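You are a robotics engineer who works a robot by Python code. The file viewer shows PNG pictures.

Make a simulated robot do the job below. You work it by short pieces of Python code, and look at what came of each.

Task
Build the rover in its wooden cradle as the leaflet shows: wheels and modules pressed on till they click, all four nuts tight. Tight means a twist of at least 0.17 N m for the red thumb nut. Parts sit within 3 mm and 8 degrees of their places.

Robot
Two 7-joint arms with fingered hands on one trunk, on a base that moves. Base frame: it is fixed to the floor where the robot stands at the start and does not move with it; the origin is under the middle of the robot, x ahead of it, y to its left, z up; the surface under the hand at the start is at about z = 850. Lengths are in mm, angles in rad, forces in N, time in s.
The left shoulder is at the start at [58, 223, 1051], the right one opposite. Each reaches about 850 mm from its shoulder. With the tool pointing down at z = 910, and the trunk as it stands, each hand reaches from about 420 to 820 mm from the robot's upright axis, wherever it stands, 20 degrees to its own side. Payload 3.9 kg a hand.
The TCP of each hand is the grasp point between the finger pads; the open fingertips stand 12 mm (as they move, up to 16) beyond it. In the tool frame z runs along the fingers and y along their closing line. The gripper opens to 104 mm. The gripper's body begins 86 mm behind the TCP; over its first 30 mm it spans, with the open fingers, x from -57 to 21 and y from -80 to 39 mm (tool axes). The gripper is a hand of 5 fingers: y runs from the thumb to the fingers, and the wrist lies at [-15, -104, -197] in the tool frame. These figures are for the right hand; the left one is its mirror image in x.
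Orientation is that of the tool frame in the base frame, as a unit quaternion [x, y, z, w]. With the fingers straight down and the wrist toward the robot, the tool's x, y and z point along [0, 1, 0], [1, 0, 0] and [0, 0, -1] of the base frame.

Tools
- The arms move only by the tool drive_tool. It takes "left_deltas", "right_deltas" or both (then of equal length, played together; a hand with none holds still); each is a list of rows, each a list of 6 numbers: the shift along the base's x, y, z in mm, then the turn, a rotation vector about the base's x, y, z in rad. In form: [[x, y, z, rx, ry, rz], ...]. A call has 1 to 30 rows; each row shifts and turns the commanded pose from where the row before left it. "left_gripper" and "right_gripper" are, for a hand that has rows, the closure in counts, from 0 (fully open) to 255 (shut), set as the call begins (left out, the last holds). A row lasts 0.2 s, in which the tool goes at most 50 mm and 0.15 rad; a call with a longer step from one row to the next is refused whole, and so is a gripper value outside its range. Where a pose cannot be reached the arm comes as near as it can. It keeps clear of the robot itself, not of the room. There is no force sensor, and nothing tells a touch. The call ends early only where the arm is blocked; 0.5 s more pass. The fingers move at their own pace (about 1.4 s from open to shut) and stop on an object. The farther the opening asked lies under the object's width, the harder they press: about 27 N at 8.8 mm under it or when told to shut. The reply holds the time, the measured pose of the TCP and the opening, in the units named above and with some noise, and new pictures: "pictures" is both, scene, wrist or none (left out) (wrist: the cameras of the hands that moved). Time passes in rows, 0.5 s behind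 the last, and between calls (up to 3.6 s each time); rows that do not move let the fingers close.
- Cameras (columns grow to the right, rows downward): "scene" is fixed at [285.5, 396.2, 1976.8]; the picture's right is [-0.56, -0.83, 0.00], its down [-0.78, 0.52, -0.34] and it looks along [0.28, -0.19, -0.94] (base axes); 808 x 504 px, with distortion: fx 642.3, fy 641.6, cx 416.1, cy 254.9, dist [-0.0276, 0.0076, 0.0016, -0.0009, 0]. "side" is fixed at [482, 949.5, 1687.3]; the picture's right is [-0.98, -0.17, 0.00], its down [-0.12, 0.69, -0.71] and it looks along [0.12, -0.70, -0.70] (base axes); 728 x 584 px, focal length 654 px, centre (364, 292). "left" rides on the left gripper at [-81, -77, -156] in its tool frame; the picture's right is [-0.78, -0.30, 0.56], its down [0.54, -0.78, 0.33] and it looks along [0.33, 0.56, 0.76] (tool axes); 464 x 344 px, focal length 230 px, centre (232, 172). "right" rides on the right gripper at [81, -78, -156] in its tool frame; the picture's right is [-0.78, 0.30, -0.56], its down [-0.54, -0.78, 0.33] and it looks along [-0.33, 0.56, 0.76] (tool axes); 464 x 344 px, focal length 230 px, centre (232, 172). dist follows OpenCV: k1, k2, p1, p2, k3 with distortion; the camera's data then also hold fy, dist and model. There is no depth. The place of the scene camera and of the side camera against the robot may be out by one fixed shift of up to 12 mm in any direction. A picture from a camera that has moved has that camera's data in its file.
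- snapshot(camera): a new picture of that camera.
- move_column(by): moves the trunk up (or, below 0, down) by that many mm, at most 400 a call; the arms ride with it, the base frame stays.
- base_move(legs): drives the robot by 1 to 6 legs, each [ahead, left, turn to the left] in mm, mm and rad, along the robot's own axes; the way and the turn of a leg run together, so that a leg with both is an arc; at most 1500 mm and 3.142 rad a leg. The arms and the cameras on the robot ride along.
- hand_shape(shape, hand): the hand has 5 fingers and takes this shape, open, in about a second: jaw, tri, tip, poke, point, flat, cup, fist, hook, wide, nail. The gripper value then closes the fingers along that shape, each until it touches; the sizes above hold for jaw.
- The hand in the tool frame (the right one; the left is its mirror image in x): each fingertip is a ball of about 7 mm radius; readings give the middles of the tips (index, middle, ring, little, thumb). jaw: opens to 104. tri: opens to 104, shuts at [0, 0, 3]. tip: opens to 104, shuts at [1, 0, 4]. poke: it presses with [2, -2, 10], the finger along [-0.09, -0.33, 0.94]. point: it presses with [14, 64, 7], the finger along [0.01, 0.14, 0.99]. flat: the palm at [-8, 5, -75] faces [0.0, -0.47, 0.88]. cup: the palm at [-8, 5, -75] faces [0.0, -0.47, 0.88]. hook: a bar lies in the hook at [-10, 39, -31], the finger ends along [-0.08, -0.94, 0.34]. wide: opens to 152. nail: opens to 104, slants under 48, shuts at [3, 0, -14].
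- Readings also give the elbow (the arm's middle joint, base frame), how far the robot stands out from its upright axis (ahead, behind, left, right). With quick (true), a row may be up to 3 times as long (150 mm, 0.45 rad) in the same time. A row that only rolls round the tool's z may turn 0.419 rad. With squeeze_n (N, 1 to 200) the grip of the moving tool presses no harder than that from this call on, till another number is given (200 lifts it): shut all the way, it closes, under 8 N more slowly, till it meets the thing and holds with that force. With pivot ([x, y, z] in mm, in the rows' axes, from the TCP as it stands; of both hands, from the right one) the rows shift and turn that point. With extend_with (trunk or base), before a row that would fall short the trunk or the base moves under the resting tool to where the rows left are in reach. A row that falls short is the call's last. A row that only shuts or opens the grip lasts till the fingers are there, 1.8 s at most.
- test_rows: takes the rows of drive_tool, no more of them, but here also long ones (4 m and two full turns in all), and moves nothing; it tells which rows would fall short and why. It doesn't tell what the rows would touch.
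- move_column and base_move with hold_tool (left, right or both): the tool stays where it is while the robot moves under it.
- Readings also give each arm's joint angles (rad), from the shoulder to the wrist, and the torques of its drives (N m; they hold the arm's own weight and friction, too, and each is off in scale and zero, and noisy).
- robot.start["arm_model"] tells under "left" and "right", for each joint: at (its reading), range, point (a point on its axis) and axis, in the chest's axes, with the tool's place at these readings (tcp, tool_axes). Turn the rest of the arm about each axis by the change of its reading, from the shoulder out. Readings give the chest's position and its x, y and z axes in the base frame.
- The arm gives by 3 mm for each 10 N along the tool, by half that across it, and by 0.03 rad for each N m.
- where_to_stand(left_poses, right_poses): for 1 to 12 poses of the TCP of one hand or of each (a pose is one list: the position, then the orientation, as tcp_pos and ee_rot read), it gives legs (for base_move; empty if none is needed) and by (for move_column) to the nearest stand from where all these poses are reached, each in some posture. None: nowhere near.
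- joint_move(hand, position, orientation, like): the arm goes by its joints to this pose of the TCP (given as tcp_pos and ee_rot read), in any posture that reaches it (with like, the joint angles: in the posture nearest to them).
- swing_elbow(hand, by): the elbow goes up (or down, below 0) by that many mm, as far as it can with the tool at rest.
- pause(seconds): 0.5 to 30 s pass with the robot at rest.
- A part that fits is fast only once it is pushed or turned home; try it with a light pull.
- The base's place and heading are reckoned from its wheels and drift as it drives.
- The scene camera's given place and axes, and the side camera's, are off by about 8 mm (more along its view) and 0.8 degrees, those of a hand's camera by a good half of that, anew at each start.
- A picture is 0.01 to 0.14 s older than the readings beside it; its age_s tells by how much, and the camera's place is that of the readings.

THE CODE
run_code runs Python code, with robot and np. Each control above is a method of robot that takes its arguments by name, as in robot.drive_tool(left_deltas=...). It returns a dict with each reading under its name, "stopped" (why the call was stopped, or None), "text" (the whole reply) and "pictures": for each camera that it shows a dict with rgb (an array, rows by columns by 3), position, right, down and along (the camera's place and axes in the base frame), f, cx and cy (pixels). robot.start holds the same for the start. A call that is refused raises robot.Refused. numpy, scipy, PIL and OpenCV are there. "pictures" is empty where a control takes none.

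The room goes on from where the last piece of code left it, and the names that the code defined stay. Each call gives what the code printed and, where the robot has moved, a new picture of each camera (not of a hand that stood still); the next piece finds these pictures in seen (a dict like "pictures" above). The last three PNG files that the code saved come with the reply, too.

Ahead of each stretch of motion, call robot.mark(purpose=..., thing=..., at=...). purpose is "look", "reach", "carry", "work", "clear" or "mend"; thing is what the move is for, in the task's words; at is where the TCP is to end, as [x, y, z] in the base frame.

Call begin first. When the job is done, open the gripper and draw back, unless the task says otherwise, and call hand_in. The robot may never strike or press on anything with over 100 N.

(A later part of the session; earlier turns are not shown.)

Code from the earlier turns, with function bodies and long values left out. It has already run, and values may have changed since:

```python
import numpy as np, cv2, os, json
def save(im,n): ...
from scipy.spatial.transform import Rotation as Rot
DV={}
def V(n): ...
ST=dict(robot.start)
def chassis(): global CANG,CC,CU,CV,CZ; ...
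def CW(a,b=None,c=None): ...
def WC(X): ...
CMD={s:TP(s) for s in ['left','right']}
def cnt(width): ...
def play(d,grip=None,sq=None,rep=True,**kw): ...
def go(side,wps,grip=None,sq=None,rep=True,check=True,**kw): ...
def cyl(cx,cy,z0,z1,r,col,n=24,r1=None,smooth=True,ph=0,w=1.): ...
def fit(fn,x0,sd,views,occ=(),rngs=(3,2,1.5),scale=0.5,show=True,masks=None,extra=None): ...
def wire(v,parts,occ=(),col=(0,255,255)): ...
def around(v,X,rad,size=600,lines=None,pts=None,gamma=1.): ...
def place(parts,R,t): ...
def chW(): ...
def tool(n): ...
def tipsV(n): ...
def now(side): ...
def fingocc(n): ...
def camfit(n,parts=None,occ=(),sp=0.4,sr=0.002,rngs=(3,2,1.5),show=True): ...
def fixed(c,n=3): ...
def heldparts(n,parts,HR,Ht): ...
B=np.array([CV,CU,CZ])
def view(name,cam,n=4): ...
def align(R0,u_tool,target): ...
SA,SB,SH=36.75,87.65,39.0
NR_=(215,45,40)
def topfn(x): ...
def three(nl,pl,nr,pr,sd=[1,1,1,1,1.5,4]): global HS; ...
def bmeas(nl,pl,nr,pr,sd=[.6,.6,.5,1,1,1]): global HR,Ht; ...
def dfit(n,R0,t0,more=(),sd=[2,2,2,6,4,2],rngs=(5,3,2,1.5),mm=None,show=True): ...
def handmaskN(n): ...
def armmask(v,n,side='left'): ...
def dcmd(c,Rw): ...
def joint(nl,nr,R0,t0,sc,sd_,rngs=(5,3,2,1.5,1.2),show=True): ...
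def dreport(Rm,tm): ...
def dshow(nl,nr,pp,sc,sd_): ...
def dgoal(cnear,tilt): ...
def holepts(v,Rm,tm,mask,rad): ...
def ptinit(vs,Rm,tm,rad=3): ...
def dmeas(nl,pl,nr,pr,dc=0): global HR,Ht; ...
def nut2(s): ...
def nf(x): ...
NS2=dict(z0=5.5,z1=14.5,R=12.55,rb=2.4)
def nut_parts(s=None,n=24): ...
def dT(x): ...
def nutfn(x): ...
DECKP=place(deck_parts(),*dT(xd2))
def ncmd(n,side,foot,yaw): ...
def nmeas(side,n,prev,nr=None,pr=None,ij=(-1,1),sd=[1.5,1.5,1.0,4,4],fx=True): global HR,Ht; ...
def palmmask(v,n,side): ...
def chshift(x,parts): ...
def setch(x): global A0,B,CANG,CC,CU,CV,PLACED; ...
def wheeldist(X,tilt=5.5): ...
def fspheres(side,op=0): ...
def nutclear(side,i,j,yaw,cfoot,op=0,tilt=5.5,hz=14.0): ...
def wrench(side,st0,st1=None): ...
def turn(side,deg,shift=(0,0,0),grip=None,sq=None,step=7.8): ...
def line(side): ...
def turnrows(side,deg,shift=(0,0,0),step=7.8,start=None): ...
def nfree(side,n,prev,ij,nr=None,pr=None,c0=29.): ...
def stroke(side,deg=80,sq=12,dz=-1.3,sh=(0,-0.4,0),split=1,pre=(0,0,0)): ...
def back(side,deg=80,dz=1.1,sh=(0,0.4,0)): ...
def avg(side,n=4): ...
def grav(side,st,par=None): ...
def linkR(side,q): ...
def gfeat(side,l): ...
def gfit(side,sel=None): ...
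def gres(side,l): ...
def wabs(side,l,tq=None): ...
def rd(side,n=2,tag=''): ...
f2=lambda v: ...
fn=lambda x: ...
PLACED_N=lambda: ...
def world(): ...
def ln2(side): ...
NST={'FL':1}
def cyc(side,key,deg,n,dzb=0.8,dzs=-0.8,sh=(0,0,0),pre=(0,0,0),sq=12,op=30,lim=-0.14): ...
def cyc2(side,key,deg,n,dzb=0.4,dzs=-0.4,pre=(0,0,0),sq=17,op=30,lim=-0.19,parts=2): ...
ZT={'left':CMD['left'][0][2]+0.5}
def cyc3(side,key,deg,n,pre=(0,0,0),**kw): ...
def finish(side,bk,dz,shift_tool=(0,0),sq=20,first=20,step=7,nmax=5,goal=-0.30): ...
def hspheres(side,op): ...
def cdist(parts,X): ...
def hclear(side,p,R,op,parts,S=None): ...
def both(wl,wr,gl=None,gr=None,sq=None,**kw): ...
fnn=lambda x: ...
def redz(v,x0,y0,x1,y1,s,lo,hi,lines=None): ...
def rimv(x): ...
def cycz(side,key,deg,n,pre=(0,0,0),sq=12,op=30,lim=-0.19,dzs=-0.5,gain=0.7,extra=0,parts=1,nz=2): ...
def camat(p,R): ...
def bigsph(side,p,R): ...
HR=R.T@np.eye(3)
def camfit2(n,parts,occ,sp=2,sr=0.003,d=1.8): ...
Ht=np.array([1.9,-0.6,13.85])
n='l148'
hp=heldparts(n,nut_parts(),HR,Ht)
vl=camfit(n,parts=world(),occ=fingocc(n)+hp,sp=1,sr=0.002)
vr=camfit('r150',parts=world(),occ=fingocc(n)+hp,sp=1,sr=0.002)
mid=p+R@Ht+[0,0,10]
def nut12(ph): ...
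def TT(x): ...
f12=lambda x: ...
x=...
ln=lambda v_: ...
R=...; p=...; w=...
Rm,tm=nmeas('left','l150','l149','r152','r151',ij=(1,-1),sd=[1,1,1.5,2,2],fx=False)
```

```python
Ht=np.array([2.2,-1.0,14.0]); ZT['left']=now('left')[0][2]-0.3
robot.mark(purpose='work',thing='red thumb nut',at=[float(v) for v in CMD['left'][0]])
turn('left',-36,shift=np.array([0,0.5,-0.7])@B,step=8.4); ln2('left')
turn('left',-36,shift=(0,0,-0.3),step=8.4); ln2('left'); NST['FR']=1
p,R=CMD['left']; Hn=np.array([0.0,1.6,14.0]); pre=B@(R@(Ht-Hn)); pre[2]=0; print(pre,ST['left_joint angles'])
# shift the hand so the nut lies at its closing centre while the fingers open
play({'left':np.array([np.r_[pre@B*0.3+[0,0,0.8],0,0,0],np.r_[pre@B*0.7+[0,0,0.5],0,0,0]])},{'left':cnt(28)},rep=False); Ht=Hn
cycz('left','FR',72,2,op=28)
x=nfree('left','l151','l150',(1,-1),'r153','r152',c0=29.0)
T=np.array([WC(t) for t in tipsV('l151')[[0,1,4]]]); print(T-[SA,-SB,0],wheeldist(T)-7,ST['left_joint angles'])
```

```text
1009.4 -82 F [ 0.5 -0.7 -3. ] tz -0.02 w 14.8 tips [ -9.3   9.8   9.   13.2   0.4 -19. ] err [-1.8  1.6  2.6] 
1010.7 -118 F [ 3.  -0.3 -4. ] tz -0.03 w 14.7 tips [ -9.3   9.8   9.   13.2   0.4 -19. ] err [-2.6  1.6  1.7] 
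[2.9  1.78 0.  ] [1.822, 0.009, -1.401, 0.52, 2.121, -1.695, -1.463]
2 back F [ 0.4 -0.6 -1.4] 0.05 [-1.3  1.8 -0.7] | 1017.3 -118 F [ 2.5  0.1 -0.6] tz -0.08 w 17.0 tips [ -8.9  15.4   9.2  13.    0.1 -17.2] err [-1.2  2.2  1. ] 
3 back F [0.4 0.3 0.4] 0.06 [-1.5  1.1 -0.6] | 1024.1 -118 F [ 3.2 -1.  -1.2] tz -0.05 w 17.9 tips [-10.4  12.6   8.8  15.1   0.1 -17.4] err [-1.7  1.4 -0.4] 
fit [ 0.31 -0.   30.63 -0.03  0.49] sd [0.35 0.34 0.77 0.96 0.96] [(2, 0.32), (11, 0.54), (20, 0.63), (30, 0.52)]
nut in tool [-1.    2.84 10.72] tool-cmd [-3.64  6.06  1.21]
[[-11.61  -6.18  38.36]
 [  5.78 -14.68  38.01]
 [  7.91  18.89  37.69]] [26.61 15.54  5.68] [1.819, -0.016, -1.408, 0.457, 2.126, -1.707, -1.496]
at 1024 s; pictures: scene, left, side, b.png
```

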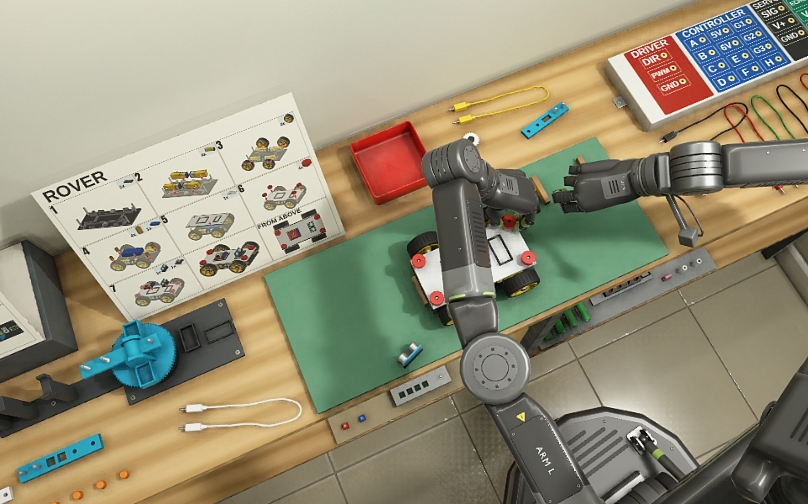

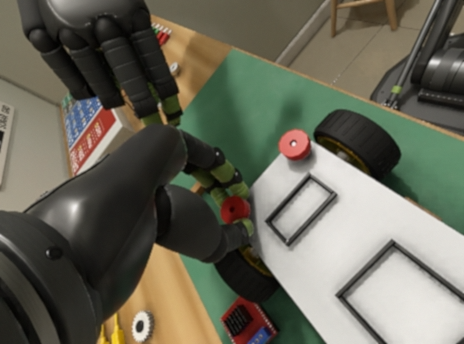

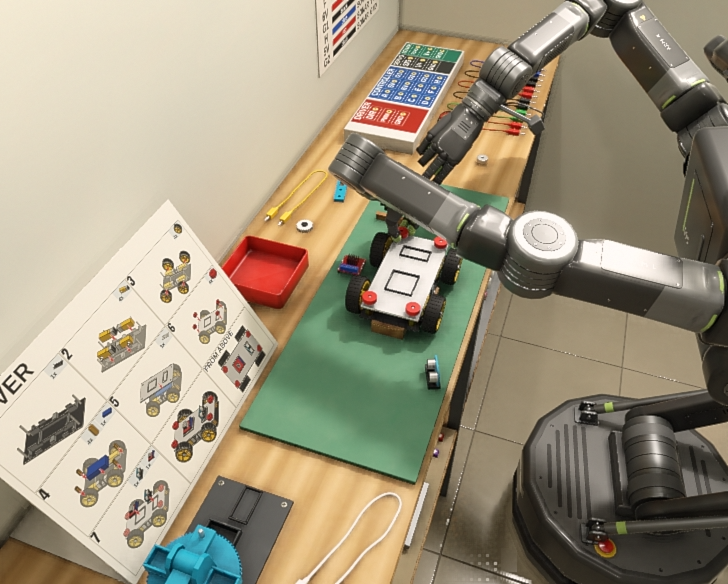

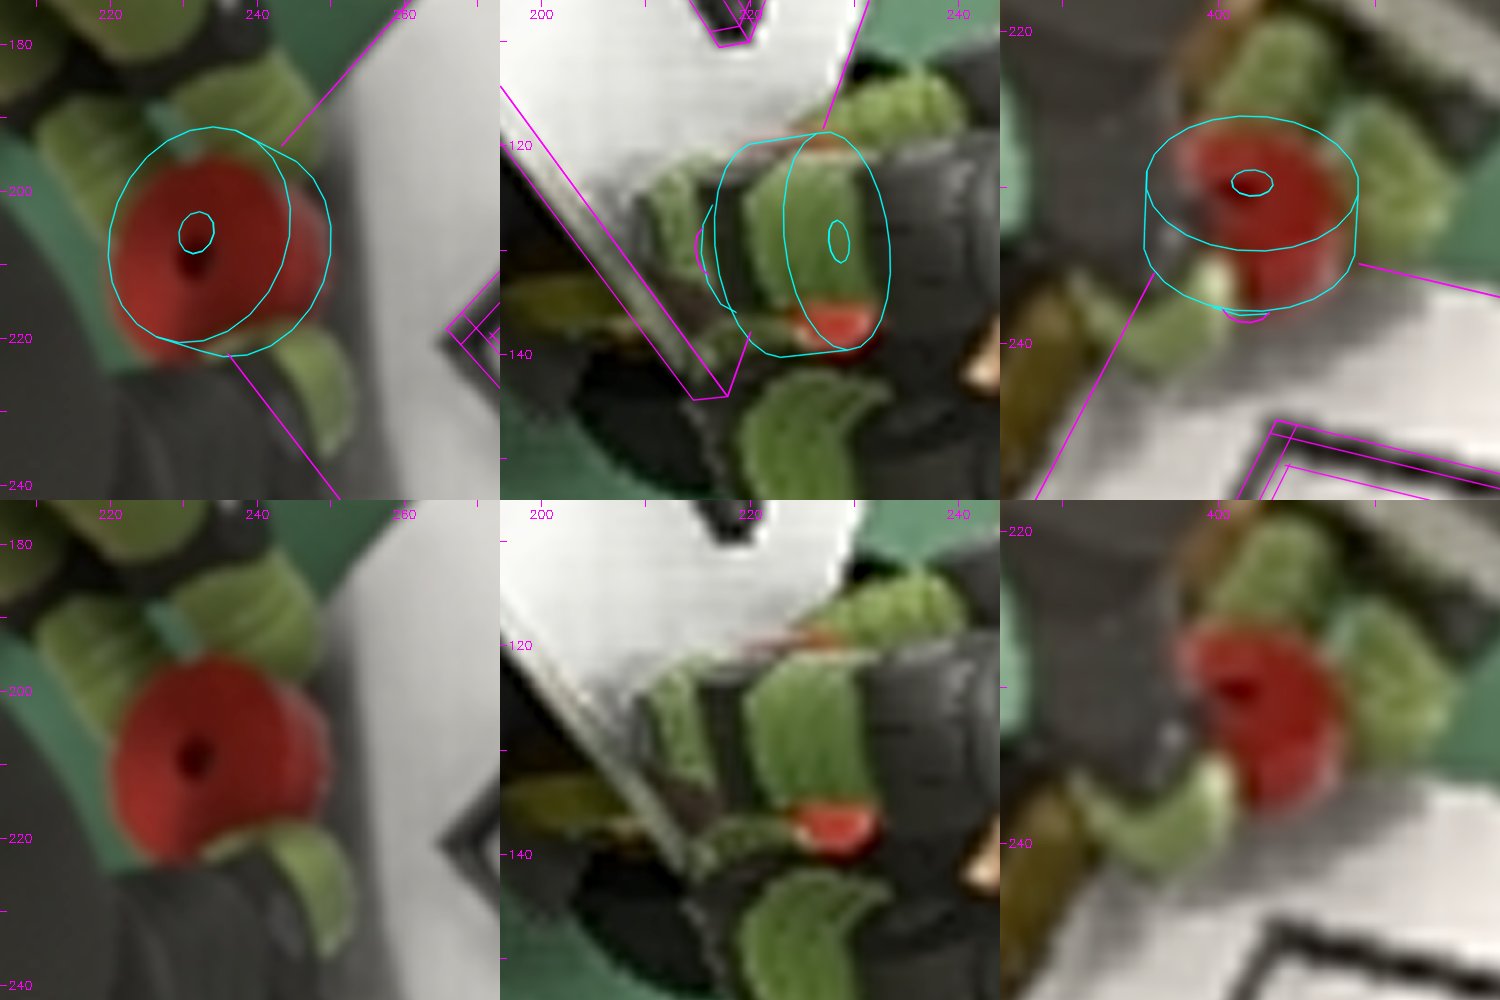

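```python
n='l151'; fq=lambda x:place(nut_parts(),Rot.from_rotvec(np.radians(np.r_[x[3:],0]@B)).as_matrix(),CW(SA+x[0],-SB+x[1],x[2]))
vl=camfit2(n,world(),fingocc(n)+fq([0,0,29,0,0]),d=2.5); vr=V('r153'); fxs=[fixed('side',8),fixed('scene',8)]
for x0 in ([0,0,29,0,0],[1,2,29,0,0]):
    x=fit(fq,x0,[1.5,1.5,2,5,5],[vl,vr]+fxs,occ=fingocc(n)+world(),masks=[None,np.ones((344,464),np.uint8)]+[palmmask(q,n,'left') for q in fxs],rngs=(4,3,2,1.5))
p,R=tool(n); print('nut in tool',R.T@(CW(SA+x[0],-SB+x[1],x[2])-p),'tool-cmd',B@(p-CMD['left'][0]))
ln=lambda v_:wire(v_,fq(x))+wire(v_,world(),fq(x),col=(255,0,255)); X=CW(SA,-SB,34)
save(np.vstack([np.hstack([around(v_,X,55,620,lines=ln(v_),gamma=.8) for v_ in [vl]+fxs]),np.hstack([around(v_,X,55,620,gamma=.8) for v_ in [vl]+fxs])]),'b.png')
```

```text
camfit2 l151 1055 1303 0.25 tool shift [-3.6   2.72  2.2 ]
fit [ 1.08 -0.01 29.1  -0.27  2.46] sd [1.01 1.07 1.3  3.92 3.94] [(15, 0.76), (19, 0.26), (24, 0.19)]
fit [ 1.37  1.04 29.58  1.9   0.26] sd [1.01 1.06 1.24 3.8  3.91] [(17, 0.67), (23, 0.26), (26, 0.35)]
nut in tool [ 1.88  0.69 12.3 ] tool-cmd [-5.95  6.    1.79]
at 1024 s; pictures: b.png
```

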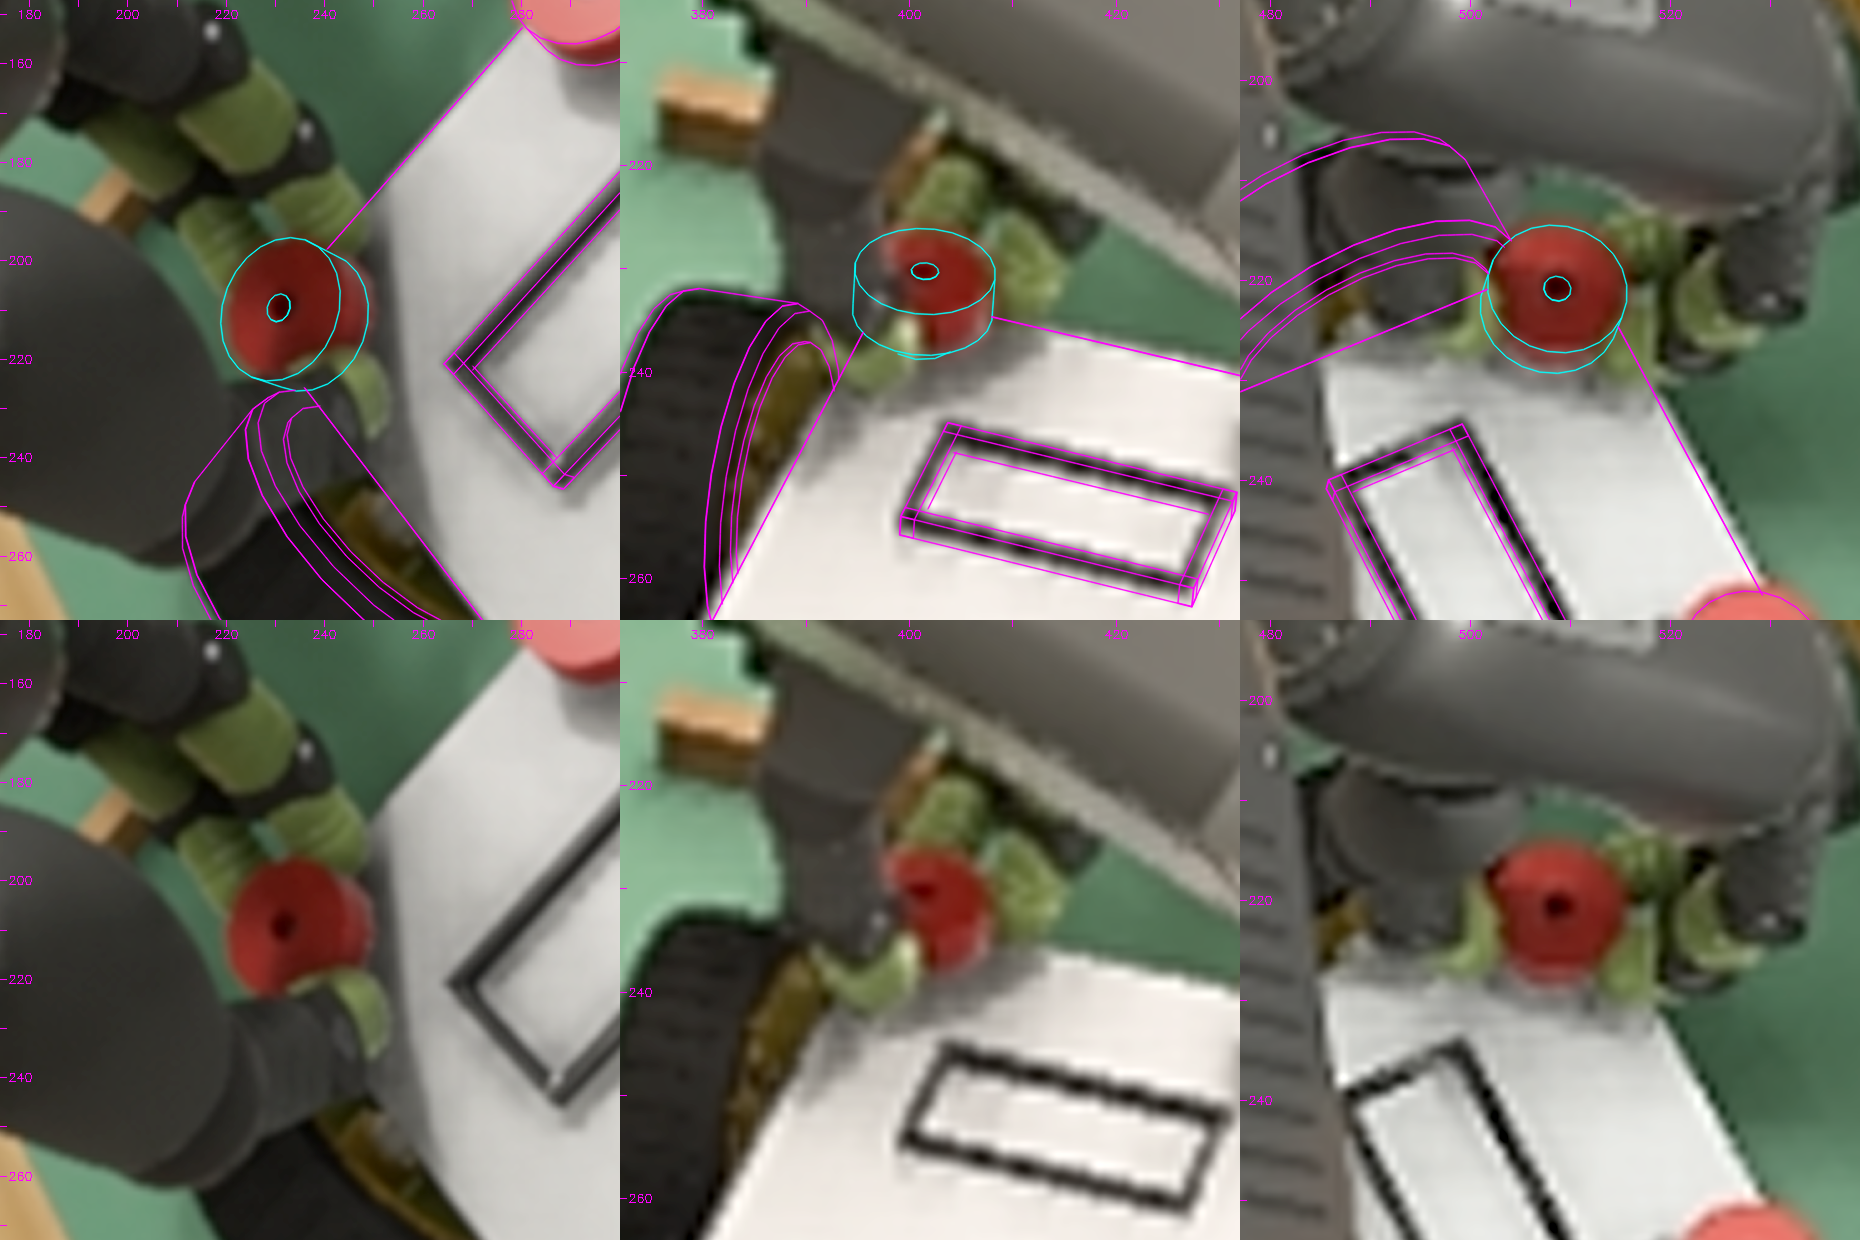

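```python
def nfree2(side,n,prev,ij,nr=None,pr=None,c0=29.,usefix=True):
    view(n,side,n=5); DV[n]=DV[prev].copy(); fn=lambda x:place(nut_parts(),Rot.from_rotvec(np.radians(np.r_[x[3:],0]@B)).as_matrix(),CW(ij[0]*SA+x[0],ij[1]*SB+x[1],x[2])); x0=[0.5,0.4,c0,0,0]
    v=camfit2(n,world(),fingocc(n)+fn(x0),d=2.3); more=[]; mm=[]
    if nr:
        o='right' if side=='left' else 'left'; view(nr,o,n=5); DV[nr]=DV[pr].copy(); vo=camfit(nr,parts=world(),occ=fingocc(n)+fn(x0),sp=1.5,sr=0.003,show=False); more=[vo]; mm=[None]
    fxs=[fixed('side',6),fixed('scene',6)]
    if usefix: more+=fxs; mm+=[palmmask(q,n,side) for q in fxs]
    x=fit(fn,x0,[.4,.4,2,1,1],[v]+more,occ=fingocc(n)+world(),masks=[None]+mm,rngs=(3,2,1.5)); p,R=tool(n)
    print('nut in tool',R.T@(CW(ij[0]*SA+x[0],ij[1]*SB+x[1],x[2])-p),'tool-cmd',B@(p-CMD[side][0]),'tool c',WC(p)[2])
    ln=lambda v_:wire(v_,fn(x))+wire(v_,DECKP,fn(x),col=(255,0,255)); vs=([v]+more+fxs)[:3]; X=CW(ij[0]*SA,ij[1]*SB,34)
    save(np.vstack([np.hstack([around(v_,X,30,500,lines=ln(v_),gamma=.8) for v_ in vs]),np.hstack([around(v_,X,30,500,gamma=.8) for v_ in vs])]),'b.png'); return x
ZT['left']=now('left')[0][2]+1.2
cycz('left','FR',70,8,op=28,extra=2,pre=(-0.8,0.2,0))
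print(ST['left_joint angles'])
x=nfree2('left','l152','l151',(1,-1),c0=28.0)
```

```text
4 back F [ 0.3  0.1 -0.1] -0.04 [-2.6  1.8 -1. ] | 1030.7 -116 F [ 0.9 -2.1 -0.7] tz -0.06 w 19.1 tips [ -9.2  15.5   8.7  16.4  -1.2 -16.3] err [-0.6  3.1 -1.2] 
5 back F [-0.5 -0.1  0. ] -0.00 [-2.3  1.8 -0.1] | 1037.7 -116 F [ 1.  -1.8 -0.8] tz 0.03 w 17.8 tips [ -8.5  12.8   8.8  15.9  -1.3 -16.5] err [-2.5  3.5 -1.3] 
6 back F [ 0.3 -0.3 -0.4] 0.00 [-2.9  2.4 -0.2] | 1044.3 -116 F [-0.2 -2.6 -2.8] tz -0.04 w 16.7 tips [ -9.3  13.6   8.9  15.2   0.4 -15.2] err [-1.   2.5 -0.6] 
7 back F [ 0.7 -0.2 -0.1] 0.00 [-1.5  1.7 -1.7] | 1051.3 -116 F [ 2.1 -1.3 -3.8] tz -0.04 w 17.4 tips [ -7.5  13.8   9.5  15.   -0.7 -16.2] err [-1.8  2.8 -1.8] 
8 back F [-0.2  0.1 -0.6] -0.09 [-1.8  1.3 -2.1] | 1058.1 -116 F [ 0.4 -1.4 -0.4] tz 0.09 w 19.3 tips [ -8.5  14.1   8.7  16.4  -0.5 -15.6] err [-2.3  1.7 -2.6] 
9 back F [ 0.1 -0.5 -0.8] 0.07 [-2.3  2.7 -4.4] | 1064.9 -116 F [ 2.9 -1.  -0.6] tz 0.04 w 16.0 tips [ -8.4  13.9   9.2  14.5  -0.6 -16. ] err [-2.6  3.1 -2.7] 
10 back F [ 0.1  0.1 -0.6] -0.06 [-2.6  0.8 -3.7] | 1071.7 -116 F [ 2.6 -1.8 -0.1] tz -0.03 w 18.9 tips [ -9.2  15.8   8.9  16.1  -1.2 -14.7] err [-2.8  2.3 -3.1] 
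11 back F [-0.2 -0.2 -0.5] -0.03 [-1.9  2.1 -2.7] | 1078.4 -116 F [-0.3  0.  -1.7] tz 0.11 w 18.6 tips [ -8.1  15.5   8.8  15.2   0.2 -15.1] err [-2.6  2.9 -2.1] 
[1.843, 0.03, -1.484, 0.546, 2.201, -1.649, -1.436]
camfit2 l152 1069 1302 0.25 tool shift [-1.7   1.21  1.13]
fit [ 0.64  0.36 28.32  0.05  0.1 ] sd [0.32 0.36 0.8  0.96 0.93] [(22, 0.38), (23, 0.25), (28, 0.38)]
nut in tool [ 1.19  2.25 14.55] tool-cmd [-4.75  6.29 -0.94] tool c 42.85944952415764
at 1078 s; pictures: scene, side, b.png
```

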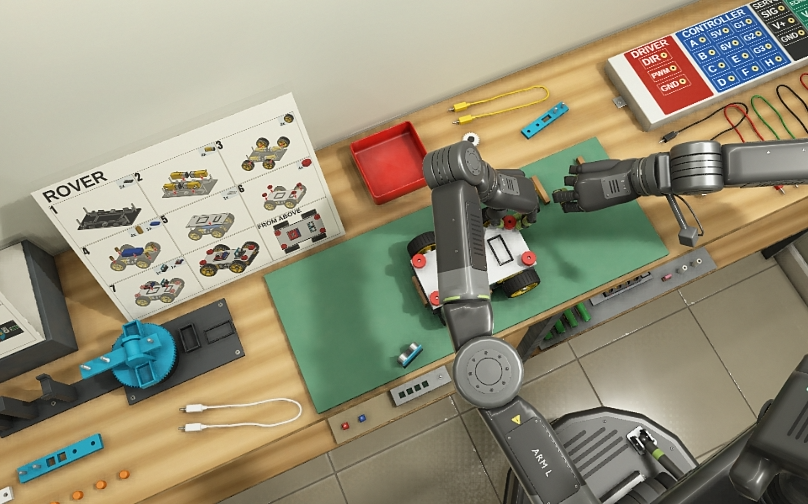

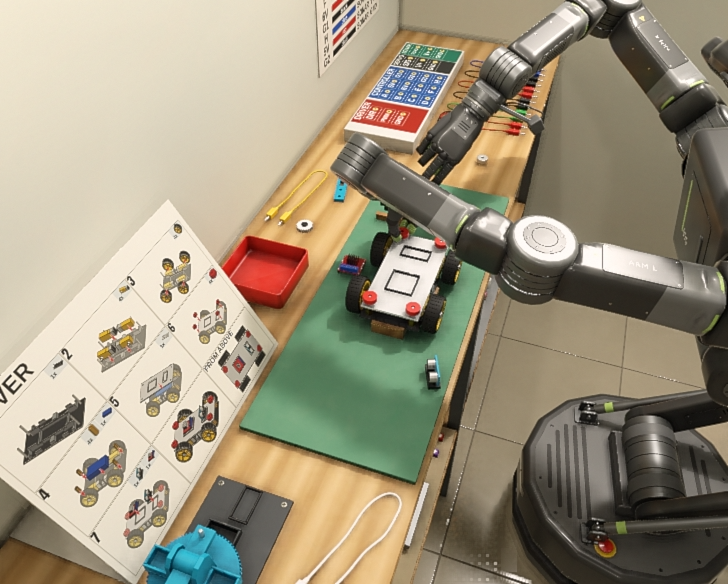

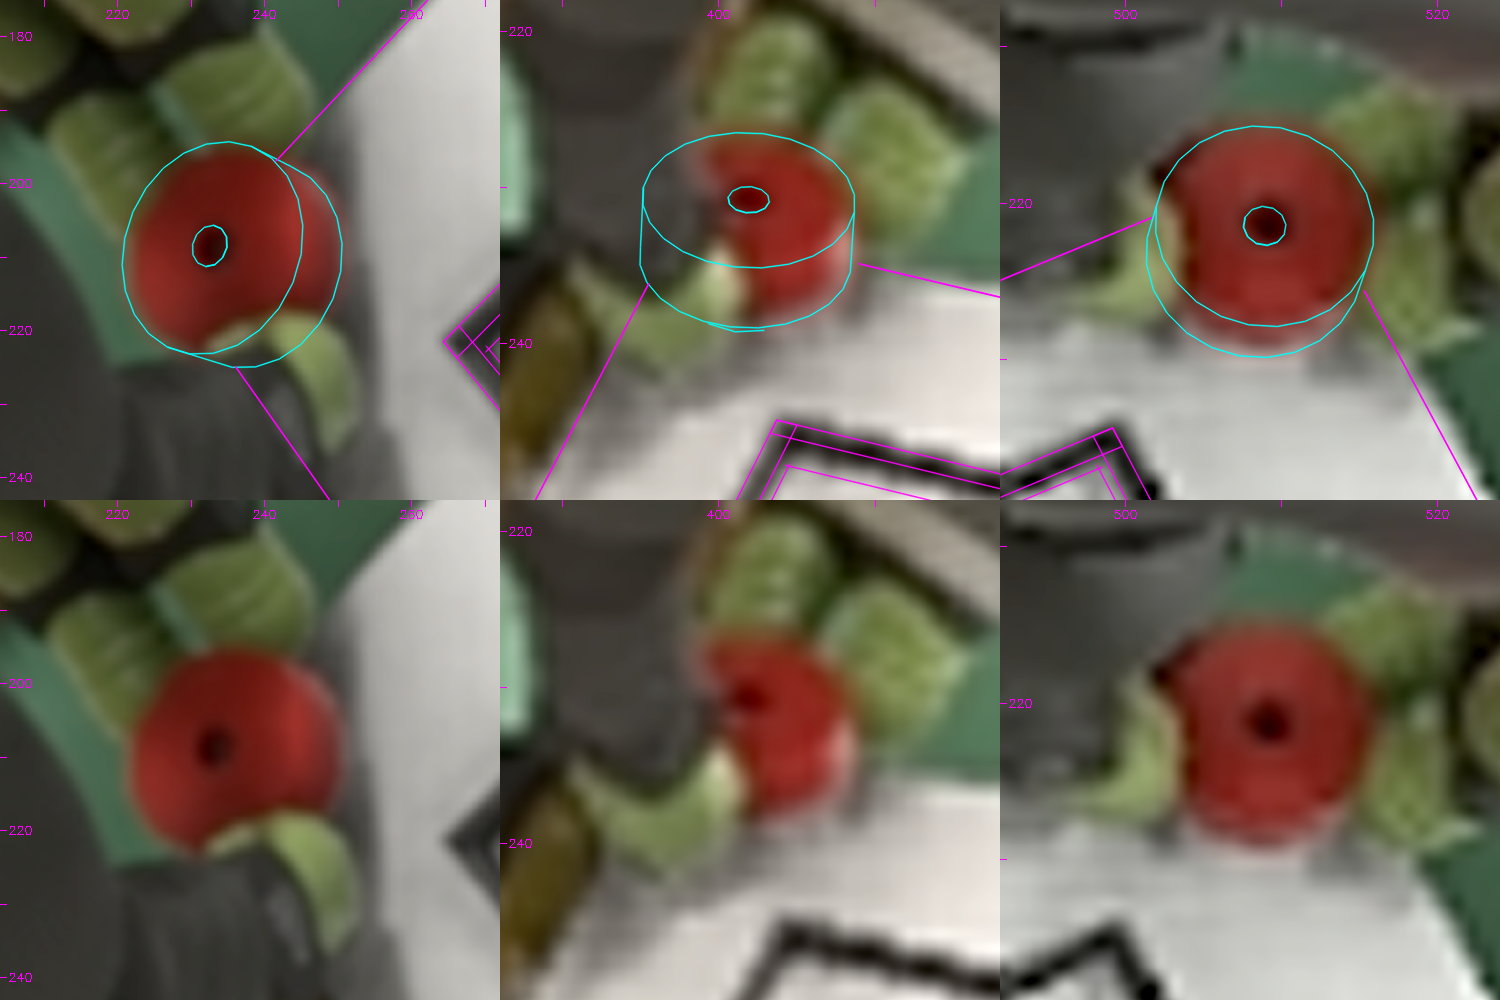

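```python
ZT['left']=now('left')[0][2]-0.2
cycz('left','FR',70,10,op=28)
print(ST['left_joint angles'])
x=nfree2('left','l153','l152',(1,-1),c0=27.0)
```

```text
12 back F [ 0.6 -0.6 -0.9] -0.00 [-2.4  1.7 -3.8] | 1085.2 -116 F [ 3.6 -2.  -2.4] tz 0.01 w 17.0 tips [ -8.8  13.5   9.   16.6  -1.1 -16.1] err [-1.8  2.6 -2. ] 
13 back F [ 0.7  0.  -1. ] -0.02 [-2.1  0.8 -2.6] | 1091.9 -116 F [ 1.3 -2.8 -3. ] tz -0.07 w 19.3 tips [ -8.3  14.   10.   14.7  -0.7 -16. ] err [-2.6  0.9 -4.4] 
14 back F [ 0.7 -0.1 -1.1] -0.00 [-2.6  0.8 -5.7] | 1098.5 -116 F [ 1.8 -2.  -1.8] tz -0.08 w 15.9 tips [ -8.1  14.4   7.5  16.3  -0.9 -16.2] err [-1.   3.2 -5.8] 
15 back F [ 0.   0.5 -0.1] -0.05 [-0.7  2.6 -5.7] | 1105.6 -116 F [-0.6 -3.5 -2.9] tz -0.06 w 17.7 tips [ -8.7  16.2   8.5  15.9   0.  -16.6] err [-2.4  2.5 -5.5] 
16 back F [-0.5  0.6  0.9] -0.02 [-3.3  0.8 -6.4] | 1112.2 -116 F [ 3.8 -3.2 -1.4] tz -0.09 w 17.0 tips [ -9.1  15.3   9.   17.3  -1.1 -15.5] err [-1.7  3.  -7.2] 
17 back F [ 0.1  0.  -0.1] 0.01 [-0.9  1.6 -8.1] | 1118.8 -116 F [-1.  -1.7 -3.9] tz -0.04 w 18.2 tips [ -8.3  13.9   9.2  15.9  -0.5 -16.3] err [-1.1  2.5 -7.3] 
18 back F [ 0.1 -0.1 -0.3] 0.02 [-1.1  0.8 -8.3] | 1125.6 -116 F [ 1.  -1.9 -1.1] tz 0.01 w 14.9 tips [ -9.   13.9   9.   15.4  -1.2 -15.8] err [-1.7  2.9 -7.6] 
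19 back F [-0.2  0.3 -0.4] -0.10 [-1.1  0.3 -9. ] | 1132.5 -116 F [-1.6 -0.5 -2.7] tz -0.03 w 16.4 tips [ -8.7  13.1   9.   15.9  -1.1 -16.7] err [-2.2  1.5 -8.7] 
20 back F [-0.2  0.   0.1] -0.05 [-1.9  2.5 -8.8] | 1139.3 -116 F [ 0.3 -2.3 -2.4] tz -0.04 w 19.1 tips [ -8.5  14.2   9.2  14.8  -0.4 -17.6] err [-2.8  3.3 -9. ] 
21 back F [-0.3 -0.1 -0.4] -0.04 [-2.9  3.  -8.6] | 1146.1 -116 F [ 0.4 -3.3 -0.5] tz 0.01 w 21.1 tips [ -8.6  15.4   8.8  18.2  -0.9 -14. ] err [ -1.4   3.7 -11.1] 
[1.861, 0.03, -1.56, 0.536, 2.276, -1.634, -1.461]
camfit2 l153 1050 1310 0.13 tool shift [-2.29  2.32  3.34]
fit [ 0.62  0.37 27.95  0.04  0.13] sd [0.36 0.38 0.94 0.98 0.97] [(13, 0.78), (17, 0.33), (21, 0.63)]
nut in tool [ 1.21  4.1  14.6 ] tool-cmd [-4.29  8.13 -7.78] tool c 42.51443023153968
at 1146 s; pictures: scene, side, b.png
```

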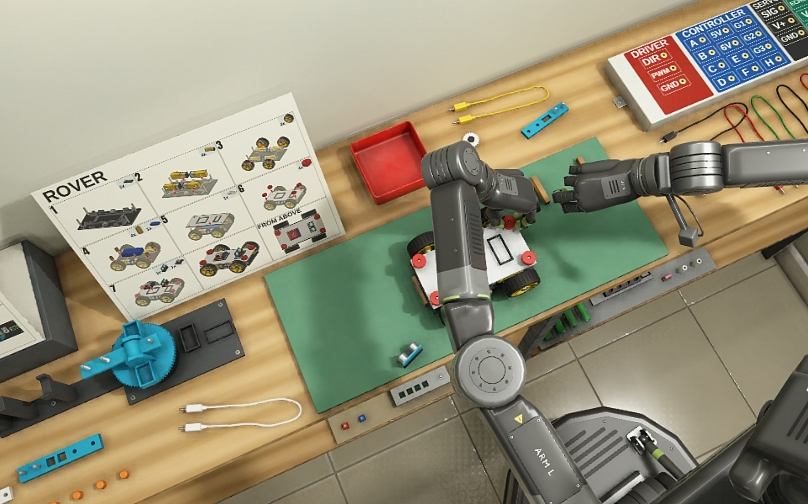

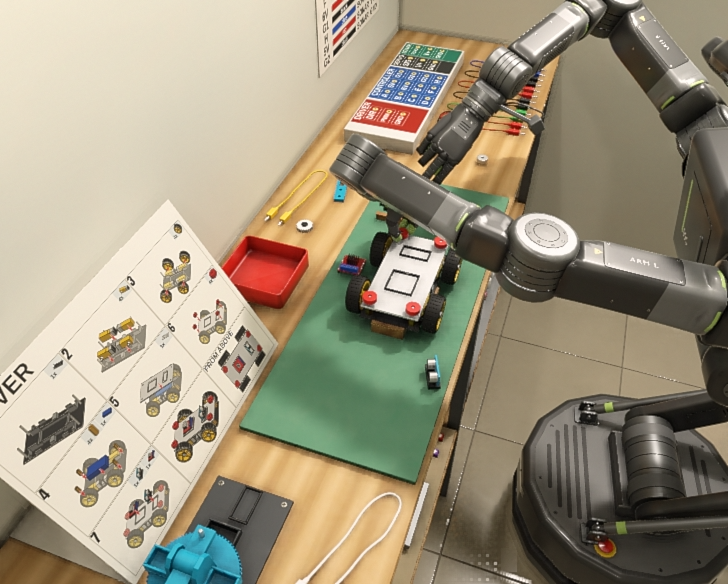

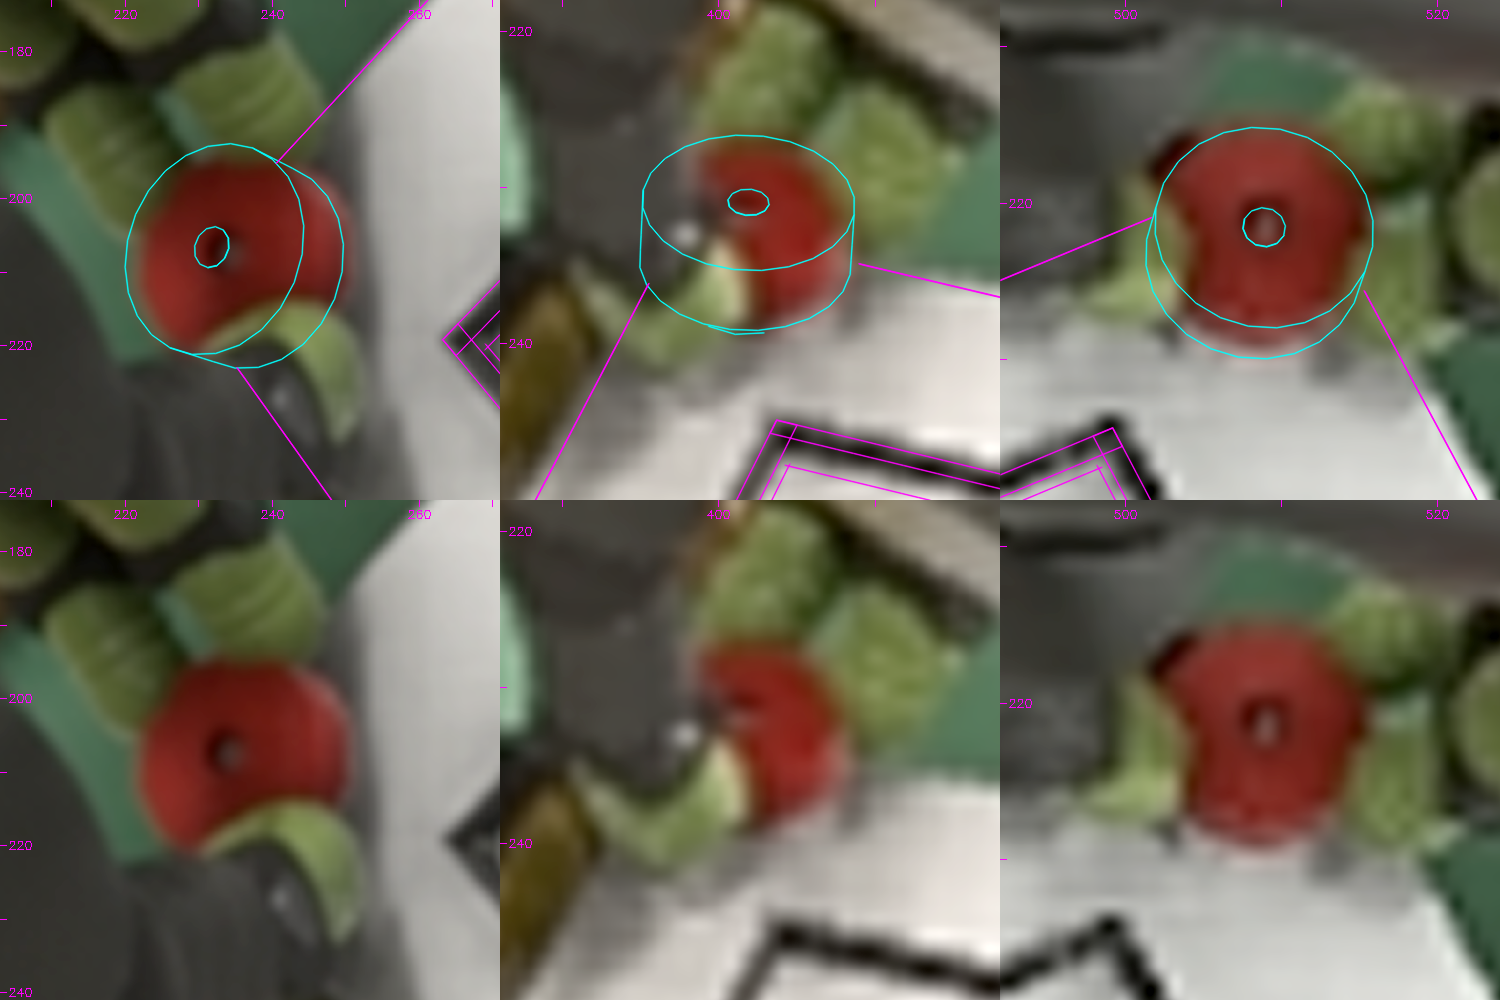

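```python
CMD['left']=(CMD['left'][0]+[0,0,-11.0],CMD['left'][1])
ZT['left']=now('left')[0][2]-0.3
cycz('left','FR',70,4,op=28,sq=18,parts=2,nz=3,lim=-0.165,pre=(-0.3,0.3,0))
```

```text
22 back F [ 0.2 -0.1 -0.4] -0.08 [-2.2  3.2  1.2] | 1152.2 -81 F [ 1.7 -0.  -1.4] tz 0.02 w 17.0 tips [ -9.1  15.    9.1  17.2  -1.3 -13.4] err [-1.8  2.3  0.5] 
1153.6 -116 F [ 2.8 -2.5 -1. ] tz -0.12 w 17.1 tips [ -9.1  15.    8.4  17.2  -1.3 -13.4] err [-1.   3.7  0.9] 
23 back F [ 0.3 -0.3 -0.5] 0.00 [-3.3  1.4  1.3] | 1162.2 -81 F [-0.1 -1.7 -0.5] tz 0.03 w 18.3 tips [ -8.7  14.8   9.5  18.   -1.7 -13.9] err [-2.2  2.6  1.2] 
1163.8 -116 F [-0.8 -2.4  0.7] tz -0.00 w 18.4 tips [ -7.6  15.    8.5  16.7  -1.6 -14.7] err [-1.6  3.3  0.1] 
24 back F [ 0.6 -0.  -0.3] 0.05 [-1.   0.8  2.6] | 1170.0 -81 F [-4.7 -1.7 -0.1] tz -0.13 w 17.8 tips [ -9.1  15.    9.1  15.8  -2.5 -14.5] err [-1.4  3.2  1.7] 
1171.4 -116 F [ 1.1 -1.5 -0.4] tz -0.20 w 17.0 tips [ -9.2  14.3   9.1  15.8  -3.6 -14.2] err [-0.7  2.2  2. ] 
halt
at 1171 s; pictures: scene, left, side
```

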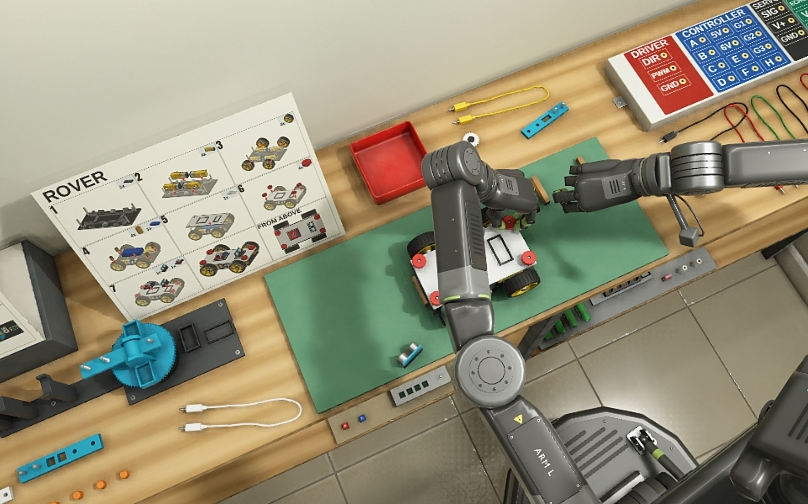

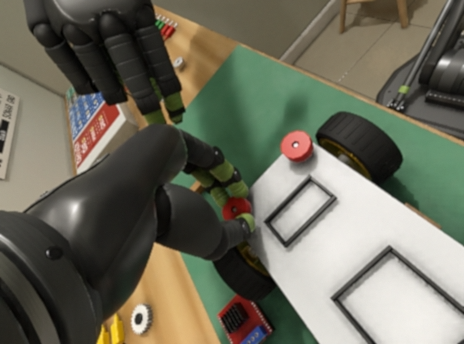

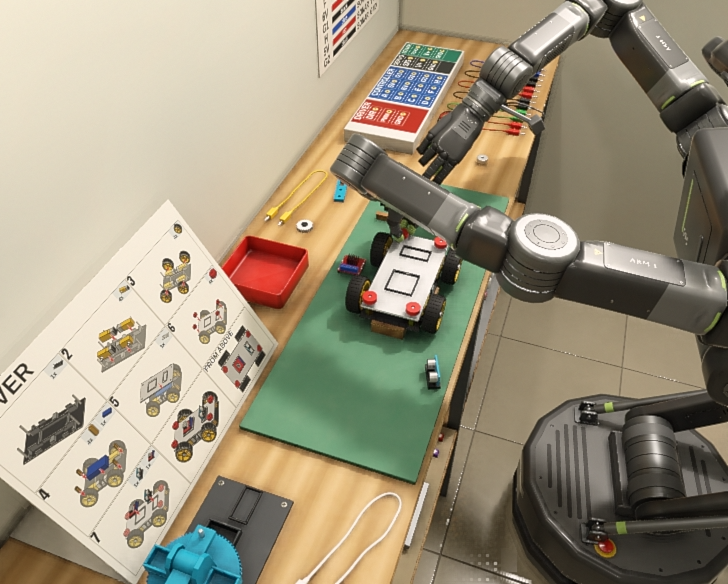

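```python
dz=ZT['left']-now('left')[0][2]; print(dz)
w=finish('left',60,float(np.clip(dz-0.5,-2,0)),(0,0.6),first=14,goal=-0.29)
play({'left':np.zeros((2,6))},{'left':cnt(29)},rep=False); w0=rd('left',2,'open'); print('twist',w[5]-w0[5])
x=nfree2('left','l154','l153',(1,-1),'r154','r153',c0=26.6)
T=np.array([WC(t) for t in tipsV('l154')[[0,1,4]]]); print(T-[SA,-SB,0],wheeldist(T)-7)
```

```text
-1.706822783377902
1173.7 -56 F [ 0.4  0.7 -1.9] tz -0.09 w 32.0 tips [ -8.1  23.    9.3  22.3  -0.3 -22.6] err [-3.6  3.   2.5] 
 -70 F [-3.2 -0.  -0.4] tz -0.147 [np.float64(-0.12), np.float64(-0.17)] w [15.9, 15.9] tips [ -9.7  14.1   4.3   8.8  14.7   4.   -2.6 -14.5   2.2] err [-2.6  2.2  1.4]
 -77 F [ 0.3 -0.4 -0.8] tz -0.209 [np.float64(-0.23), np.float64(-0.15), np.float64(-0.25)] w [15.1, 15.5, 15.9] tips [ -7.6  14.9   4.1   8.8  15.5   3.3  -3.4 -14.8   1.9] err [-0.1  2.1  0.3]
 -84 F [ 2.1 -0.3 -0.7] tz -0.220 [np.float64(-0.25), np.float64(-0.18), np.float64(-0.23)] w [15.8, 15.9, 15.9] tips [ -8.1  14.2   3.8   8.1  15.2   3.4  -2.5 -15.4   2.8] err [-0.7  1.4  1.8]
 -91 F [ 3.5 -1.1 -0.7] tz -0.273 [np.float64(-0.31), np.float64(-0.26), np.float64(-0.24)] w [15.9, 16.0, 16.0] tips [ -9.3  13.6   3.7   8.   14.7   4.   -1.1 -14.5   2.5] err [-3.9  3.   1.5]
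 -98 F [ 5.6 -2.3 -1.1] tz -0.242 [np.float64(-0.25), np.float64(-0.23), np.float64(-0.25)] w [15.2, 15.1, 15.5] tips [ -8.9  10.5   2.6   9.   15.7   3.4  -0.5 -14.    2.2] err [-3.5  3.5  1. ]
 -105 F [ 7.4 -2.9 -0.3] tz -0.298 [np.float64(-0.29), np.float64(-0.32), np.float64(-0.29)] w [15.5, 15.5, 15.5] tips [ -9.4  11.1   2.9   9.   15.7   3.4  -3.3 -14.6   1.5] err [-2.9  3.2  1.4]
open -105 F [-0.1  0.2 -0.3] tz -0.012 [np.float64(-0.03), np.float64(0.01), np.float64(-0.01)] w [31.8, 31.8, 31.8] tips [ -8.9  21.9   3.9   7.9  21.2   2.8  -0.2 -22.5   1.7] err [-1.9  1.7  1.2]
twist -0.28653590589811323
camfit2 l154 1086 1296 0.25 tool shift [-3.06  2.31  2.36]
fit [ 0.53  0.66 26.65 -0.42 -0.09] sd [0.28 0.28 0.35 0.84 0.86] [(40, 0.44), (40, 0.37), (7, 0.78), (35, 0.9)]
nut in tool [ 2.16  1.41 13.45] tool-cmd [-5.54  5.94  3.53] tool c 40.11765421328869
[[-12.41 -18.53  36.54]
 [  4.39 -19.56  37.36]
 [  0.86  24.75  38.24]] [30.89 19.26 12.75]
at 1187 s; pictures: scene, left, side, b.png
```

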